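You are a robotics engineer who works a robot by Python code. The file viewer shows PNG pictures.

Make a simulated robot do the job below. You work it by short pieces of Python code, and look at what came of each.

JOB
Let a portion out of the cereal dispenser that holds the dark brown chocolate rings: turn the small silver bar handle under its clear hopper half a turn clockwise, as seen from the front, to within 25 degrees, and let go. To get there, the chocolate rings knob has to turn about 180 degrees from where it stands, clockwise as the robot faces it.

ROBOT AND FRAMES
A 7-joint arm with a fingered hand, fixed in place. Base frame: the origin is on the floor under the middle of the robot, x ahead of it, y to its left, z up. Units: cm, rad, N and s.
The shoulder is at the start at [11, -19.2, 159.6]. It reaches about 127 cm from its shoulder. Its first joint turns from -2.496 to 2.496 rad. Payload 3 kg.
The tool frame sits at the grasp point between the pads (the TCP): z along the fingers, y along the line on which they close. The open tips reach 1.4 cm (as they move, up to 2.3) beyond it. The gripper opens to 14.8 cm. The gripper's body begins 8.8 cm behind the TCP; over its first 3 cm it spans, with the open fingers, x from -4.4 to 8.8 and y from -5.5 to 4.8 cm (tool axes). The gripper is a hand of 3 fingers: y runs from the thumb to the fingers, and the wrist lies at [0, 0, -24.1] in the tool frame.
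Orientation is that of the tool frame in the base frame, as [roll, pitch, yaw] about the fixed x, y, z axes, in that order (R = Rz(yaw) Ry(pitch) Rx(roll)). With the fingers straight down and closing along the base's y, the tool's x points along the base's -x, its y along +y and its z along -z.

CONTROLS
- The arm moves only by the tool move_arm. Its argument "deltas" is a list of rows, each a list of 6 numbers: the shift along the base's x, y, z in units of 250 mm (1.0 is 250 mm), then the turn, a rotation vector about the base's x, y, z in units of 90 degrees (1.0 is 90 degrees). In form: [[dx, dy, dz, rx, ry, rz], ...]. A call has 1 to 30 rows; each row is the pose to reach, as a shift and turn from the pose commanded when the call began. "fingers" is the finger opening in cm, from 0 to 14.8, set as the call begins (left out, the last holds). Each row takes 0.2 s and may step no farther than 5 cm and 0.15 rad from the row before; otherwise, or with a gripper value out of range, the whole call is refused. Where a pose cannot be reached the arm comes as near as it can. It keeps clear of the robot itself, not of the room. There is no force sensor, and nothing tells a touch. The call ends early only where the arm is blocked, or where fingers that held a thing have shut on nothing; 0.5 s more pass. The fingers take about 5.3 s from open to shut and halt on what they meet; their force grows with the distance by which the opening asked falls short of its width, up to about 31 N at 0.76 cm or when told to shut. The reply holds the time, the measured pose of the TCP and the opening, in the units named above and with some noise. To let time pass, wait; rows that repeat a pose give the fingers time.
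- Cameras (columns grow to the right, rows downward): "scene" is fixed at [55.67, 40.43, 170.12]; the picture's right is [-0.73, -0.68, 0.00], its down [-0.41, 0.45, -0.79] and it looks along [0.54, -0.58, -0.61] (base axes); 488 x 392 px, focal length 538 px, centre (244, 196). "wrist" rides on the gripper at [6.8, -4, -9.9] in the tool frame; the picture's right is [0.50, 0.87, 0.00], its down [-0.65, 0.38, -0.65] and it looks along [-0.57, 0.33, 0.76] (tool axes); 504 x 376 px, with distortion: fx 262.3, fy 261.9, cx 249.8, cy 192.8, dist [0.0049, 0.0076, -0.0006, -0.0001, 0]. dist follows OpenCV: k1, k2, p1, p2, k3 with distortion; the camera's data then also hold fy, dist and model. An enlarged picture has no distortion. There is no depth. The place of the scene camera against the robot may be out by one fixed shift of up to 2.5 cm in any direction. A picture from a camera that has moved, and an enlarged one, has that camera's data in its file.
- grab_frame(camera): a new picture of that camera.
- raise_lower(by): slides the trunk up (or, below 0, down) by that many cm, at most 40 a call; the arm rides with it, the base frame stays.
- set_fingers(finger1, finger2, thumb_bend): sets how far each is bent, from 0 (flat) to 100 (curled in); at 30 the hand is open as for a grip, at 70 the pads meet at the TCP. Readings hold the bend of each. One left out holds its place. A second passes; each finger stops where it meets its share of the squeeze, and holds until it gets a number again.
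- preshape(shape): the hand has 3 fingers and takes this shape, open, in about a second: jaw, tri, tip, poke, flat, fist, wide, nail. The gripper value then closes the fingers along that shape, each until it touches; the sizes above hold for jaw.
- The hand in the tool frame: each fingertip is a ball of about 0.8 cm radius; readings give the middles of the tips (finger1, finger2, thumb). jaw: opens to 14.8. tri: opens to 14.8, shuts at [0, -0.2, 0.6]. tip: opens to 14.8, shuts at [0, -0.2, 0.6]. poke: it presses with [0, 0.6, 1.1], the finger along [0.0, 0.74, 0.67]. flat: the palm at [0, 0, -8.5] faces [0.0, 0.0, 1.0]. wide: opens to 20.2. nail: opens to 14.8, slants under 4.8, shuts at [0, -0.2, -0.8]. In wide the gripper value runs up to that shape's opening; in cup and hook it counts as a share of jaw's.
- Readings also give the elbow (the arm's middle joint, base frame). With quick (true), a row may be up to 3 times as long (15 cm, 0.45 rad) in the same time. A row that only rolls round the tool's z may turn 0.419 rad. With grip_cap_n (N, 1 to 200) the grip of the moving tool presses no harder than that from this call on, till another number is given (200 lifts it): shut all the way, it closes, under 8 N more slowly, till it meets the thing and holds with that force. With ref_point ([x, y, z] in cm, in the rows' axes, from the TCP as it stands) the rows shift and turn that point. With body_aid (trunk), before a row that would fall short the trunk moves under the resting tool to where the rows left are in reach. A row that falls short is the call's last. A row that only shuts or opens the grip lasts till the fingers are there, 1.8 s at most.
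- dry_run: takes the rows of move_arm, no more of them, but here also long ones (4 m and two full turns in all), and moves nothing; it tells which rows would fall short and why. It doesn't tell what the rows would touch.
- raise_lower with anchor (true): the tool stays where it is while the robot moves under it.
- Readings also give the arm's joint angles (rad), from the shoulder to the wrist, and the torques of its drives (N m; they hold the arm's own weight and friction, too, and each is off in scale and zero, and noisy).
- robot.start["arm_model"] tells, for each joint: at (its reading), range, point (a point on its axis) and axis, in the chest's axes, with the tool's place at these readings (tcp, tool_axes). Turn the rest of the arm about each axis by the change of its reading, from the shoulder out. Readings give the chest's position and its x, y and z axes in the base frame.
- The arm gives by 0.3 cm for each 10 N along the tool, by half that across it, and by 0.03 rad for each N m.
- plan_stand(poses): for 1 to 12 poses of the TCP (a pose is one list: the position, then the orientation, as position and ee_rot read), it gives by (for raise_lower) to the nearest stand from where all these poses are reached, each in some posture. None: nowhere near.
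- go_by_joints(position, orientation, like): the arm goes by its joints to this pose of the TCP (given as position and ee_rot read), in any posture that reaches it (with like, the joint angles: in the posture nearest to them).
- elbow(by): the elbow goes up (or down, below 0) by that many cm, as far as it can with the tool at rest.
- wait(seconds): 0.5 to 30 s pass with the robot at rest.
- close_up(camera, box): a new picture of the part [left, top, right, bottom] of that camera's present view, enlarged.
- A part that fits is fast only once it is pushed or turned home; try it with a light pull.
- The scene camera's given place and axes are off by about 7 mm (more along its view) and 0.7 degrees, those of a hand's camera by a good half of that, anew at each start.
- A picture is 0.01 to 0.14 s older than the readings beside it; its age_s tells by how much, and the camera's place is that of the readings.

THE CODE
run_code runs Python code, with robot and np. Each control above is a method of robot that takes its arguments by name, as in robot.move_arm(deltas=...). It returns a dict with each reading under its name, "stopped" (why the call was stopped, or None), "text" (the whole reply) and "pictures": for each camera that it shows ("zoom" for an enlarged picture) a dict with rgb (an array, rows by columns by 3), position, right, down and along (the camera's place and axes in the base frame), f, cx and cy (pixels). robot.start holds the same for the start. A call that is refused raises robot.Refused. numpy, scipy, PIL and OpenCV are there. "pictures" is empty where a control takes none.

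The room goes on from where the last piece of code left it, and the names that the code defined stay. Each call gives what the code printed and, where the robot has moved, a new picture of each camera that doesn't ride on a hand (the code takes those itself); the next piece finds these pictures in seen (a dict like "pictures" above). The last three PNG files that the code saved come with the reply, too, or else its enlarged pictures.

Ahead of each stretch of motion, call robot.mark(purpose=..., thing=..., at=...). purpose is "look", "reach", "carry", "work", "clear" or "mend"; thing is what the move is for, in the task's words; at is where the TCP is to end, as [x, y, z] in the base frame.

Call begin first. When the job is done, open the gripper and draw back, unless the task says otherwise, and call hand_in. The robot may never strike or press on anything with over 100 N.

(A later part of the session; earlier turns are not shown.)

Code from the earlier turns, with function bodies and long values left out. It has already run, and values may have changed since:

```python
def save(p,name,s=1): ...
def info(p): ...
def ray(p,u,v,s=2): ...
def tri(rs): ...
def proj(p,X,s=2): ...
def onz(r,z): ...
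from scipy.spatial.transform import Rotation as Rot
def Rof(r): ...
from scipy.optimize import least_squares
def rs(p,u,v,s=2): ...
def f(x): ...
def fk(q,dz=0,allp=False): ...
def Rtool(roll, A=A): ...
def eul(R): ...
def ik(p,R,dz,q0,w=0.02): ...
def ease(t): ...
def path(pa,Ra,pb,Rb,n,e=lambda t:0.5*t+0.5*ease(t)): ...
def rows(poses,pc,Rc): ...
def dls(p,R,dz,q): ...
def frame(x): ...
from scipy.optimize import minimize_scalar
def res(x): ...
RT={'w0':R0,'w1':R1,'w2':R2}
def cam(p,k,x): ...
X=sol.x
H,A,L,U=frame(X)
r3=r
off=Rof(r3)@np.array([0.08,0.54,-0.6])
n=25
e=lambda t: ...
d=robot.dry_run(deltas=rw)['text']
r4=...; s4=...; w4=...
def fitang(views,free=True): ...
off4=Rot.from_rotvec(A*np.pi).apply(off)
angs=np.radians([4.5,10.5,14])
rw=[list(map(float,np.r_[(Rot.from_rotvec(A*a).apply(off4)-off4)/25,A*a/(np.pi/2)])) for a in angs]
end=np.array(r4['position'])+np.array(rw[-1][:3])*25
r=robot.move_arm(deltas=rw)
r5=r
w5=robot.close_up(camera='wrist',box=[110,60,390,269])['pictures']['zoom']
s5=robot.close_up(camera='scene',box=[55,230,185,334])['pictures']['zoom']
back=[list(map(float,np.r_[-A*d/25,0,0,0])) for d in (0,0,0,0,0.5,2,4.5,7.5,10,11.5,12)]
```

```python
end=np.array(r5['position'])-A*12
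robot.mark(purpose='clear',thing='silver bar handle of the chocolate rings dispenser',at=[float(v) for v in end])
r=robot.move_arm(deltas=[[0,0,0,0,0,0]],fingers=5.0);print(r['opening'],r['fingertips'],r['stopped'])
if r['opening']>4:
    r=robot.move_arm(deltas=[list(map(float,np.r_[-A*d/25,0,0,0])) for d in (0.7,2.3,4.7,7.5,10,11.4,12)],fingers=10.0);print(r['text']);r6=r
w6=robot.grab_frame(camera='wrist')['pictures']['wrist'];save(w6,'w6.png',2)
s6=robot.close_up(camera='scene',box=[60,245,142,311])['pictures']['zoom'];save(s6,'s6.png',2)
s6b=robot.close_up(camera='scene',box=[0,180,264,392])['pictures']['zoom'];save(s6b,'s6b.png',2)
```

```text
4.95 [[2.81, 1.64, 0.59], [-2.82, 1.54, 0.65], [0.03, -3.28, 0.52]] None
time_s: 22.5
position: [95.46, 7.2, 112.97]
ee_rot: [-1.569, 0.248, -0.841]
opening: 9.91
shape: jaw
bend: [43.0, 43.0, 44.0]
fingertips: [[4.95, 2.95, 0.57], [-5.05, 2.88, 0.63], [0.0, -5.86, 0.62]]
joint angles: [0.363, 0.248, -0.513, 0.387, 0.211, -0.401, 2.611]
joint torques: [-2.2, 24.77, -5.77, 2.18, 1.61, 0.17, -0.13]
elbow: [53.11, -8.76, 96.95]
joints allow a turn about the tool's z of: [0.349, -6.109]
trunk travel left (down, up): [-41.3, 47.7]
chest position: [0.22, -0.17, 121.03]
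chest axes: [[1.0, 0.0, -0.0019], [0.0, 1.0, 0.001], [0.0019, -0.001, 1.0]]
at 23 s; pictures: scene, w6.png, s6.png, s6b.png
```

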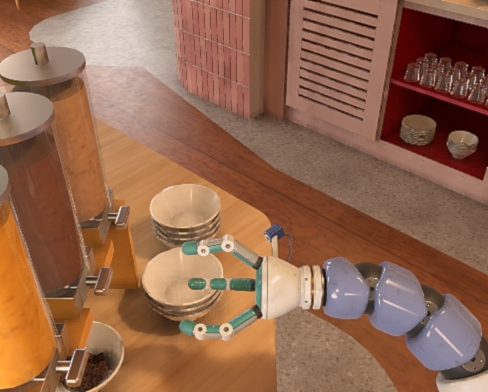

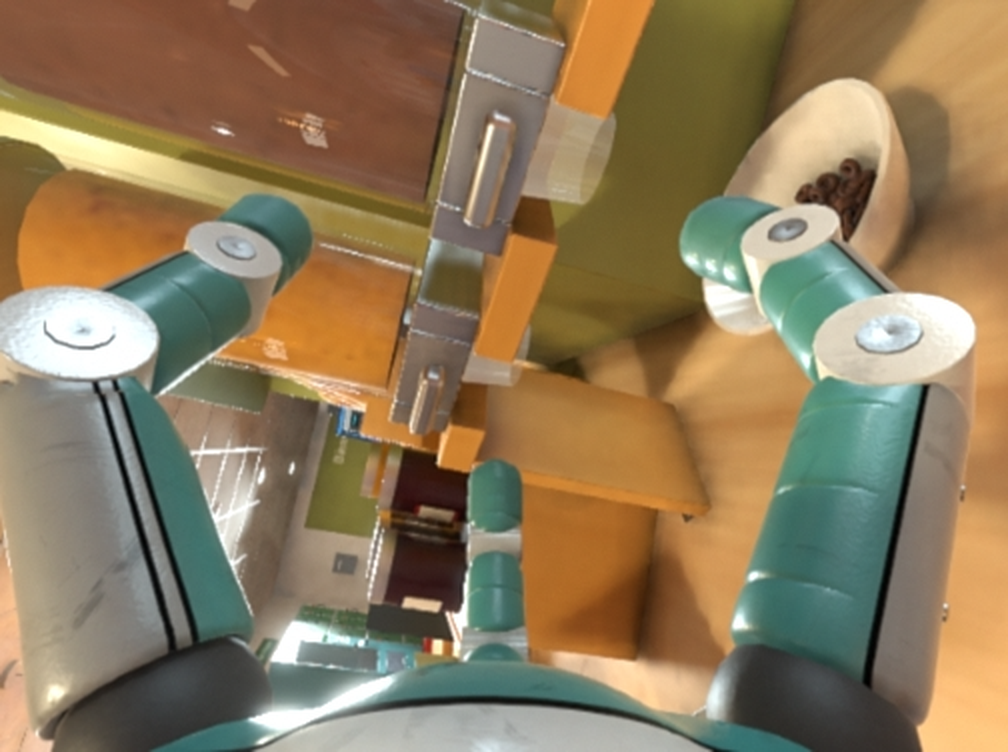

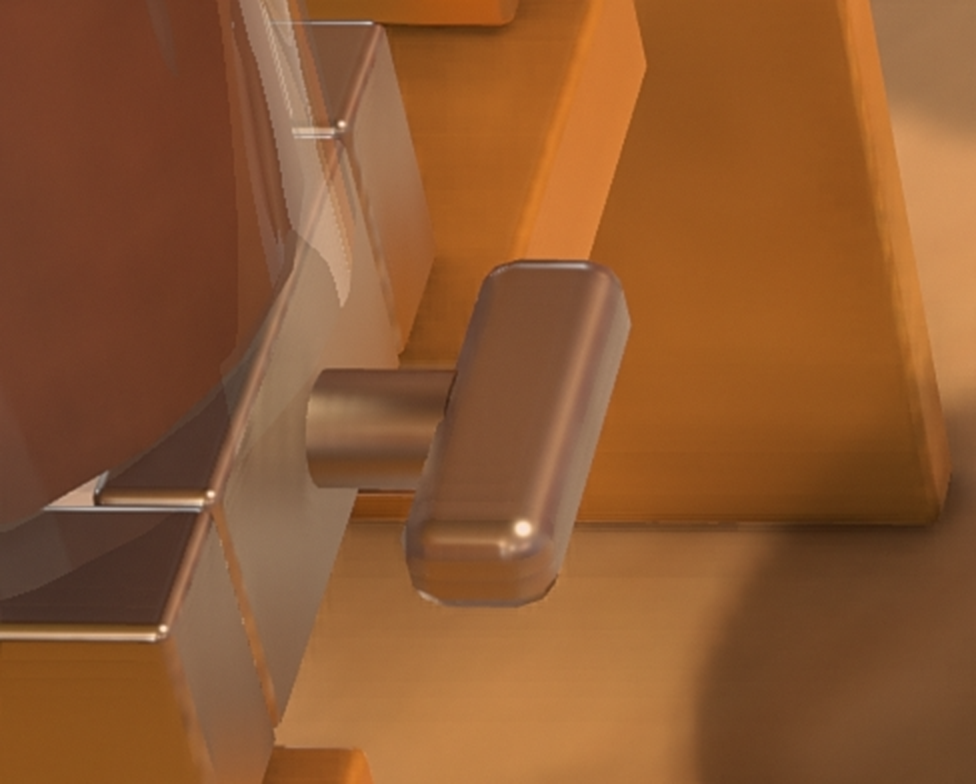

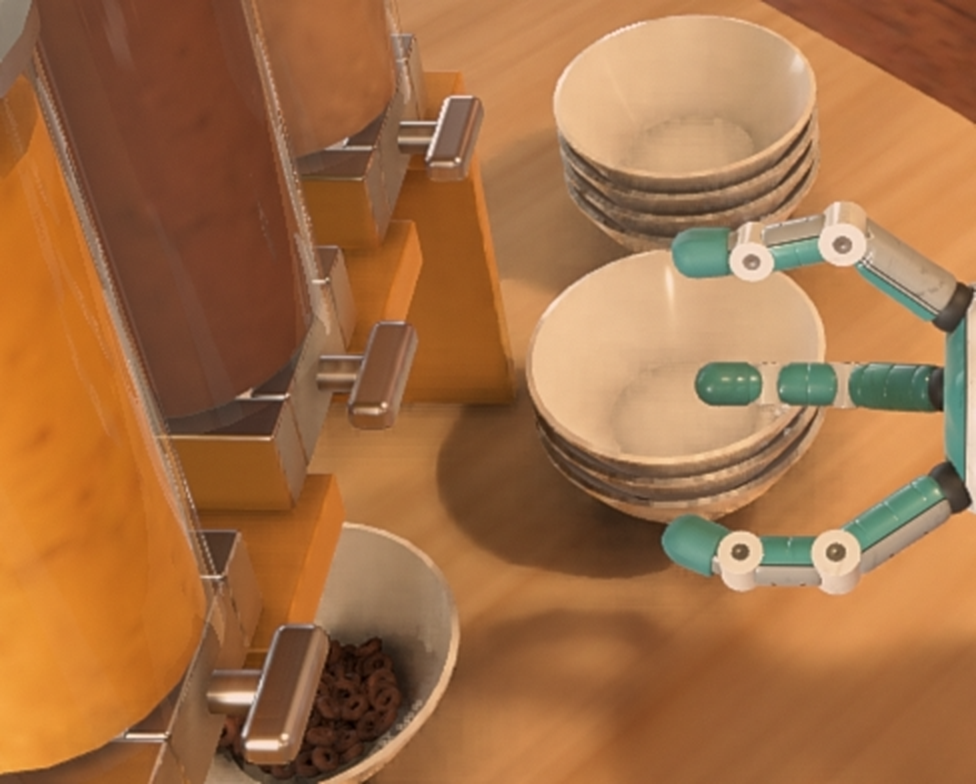

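Request:
hand_in()

```text
Handed in.
```

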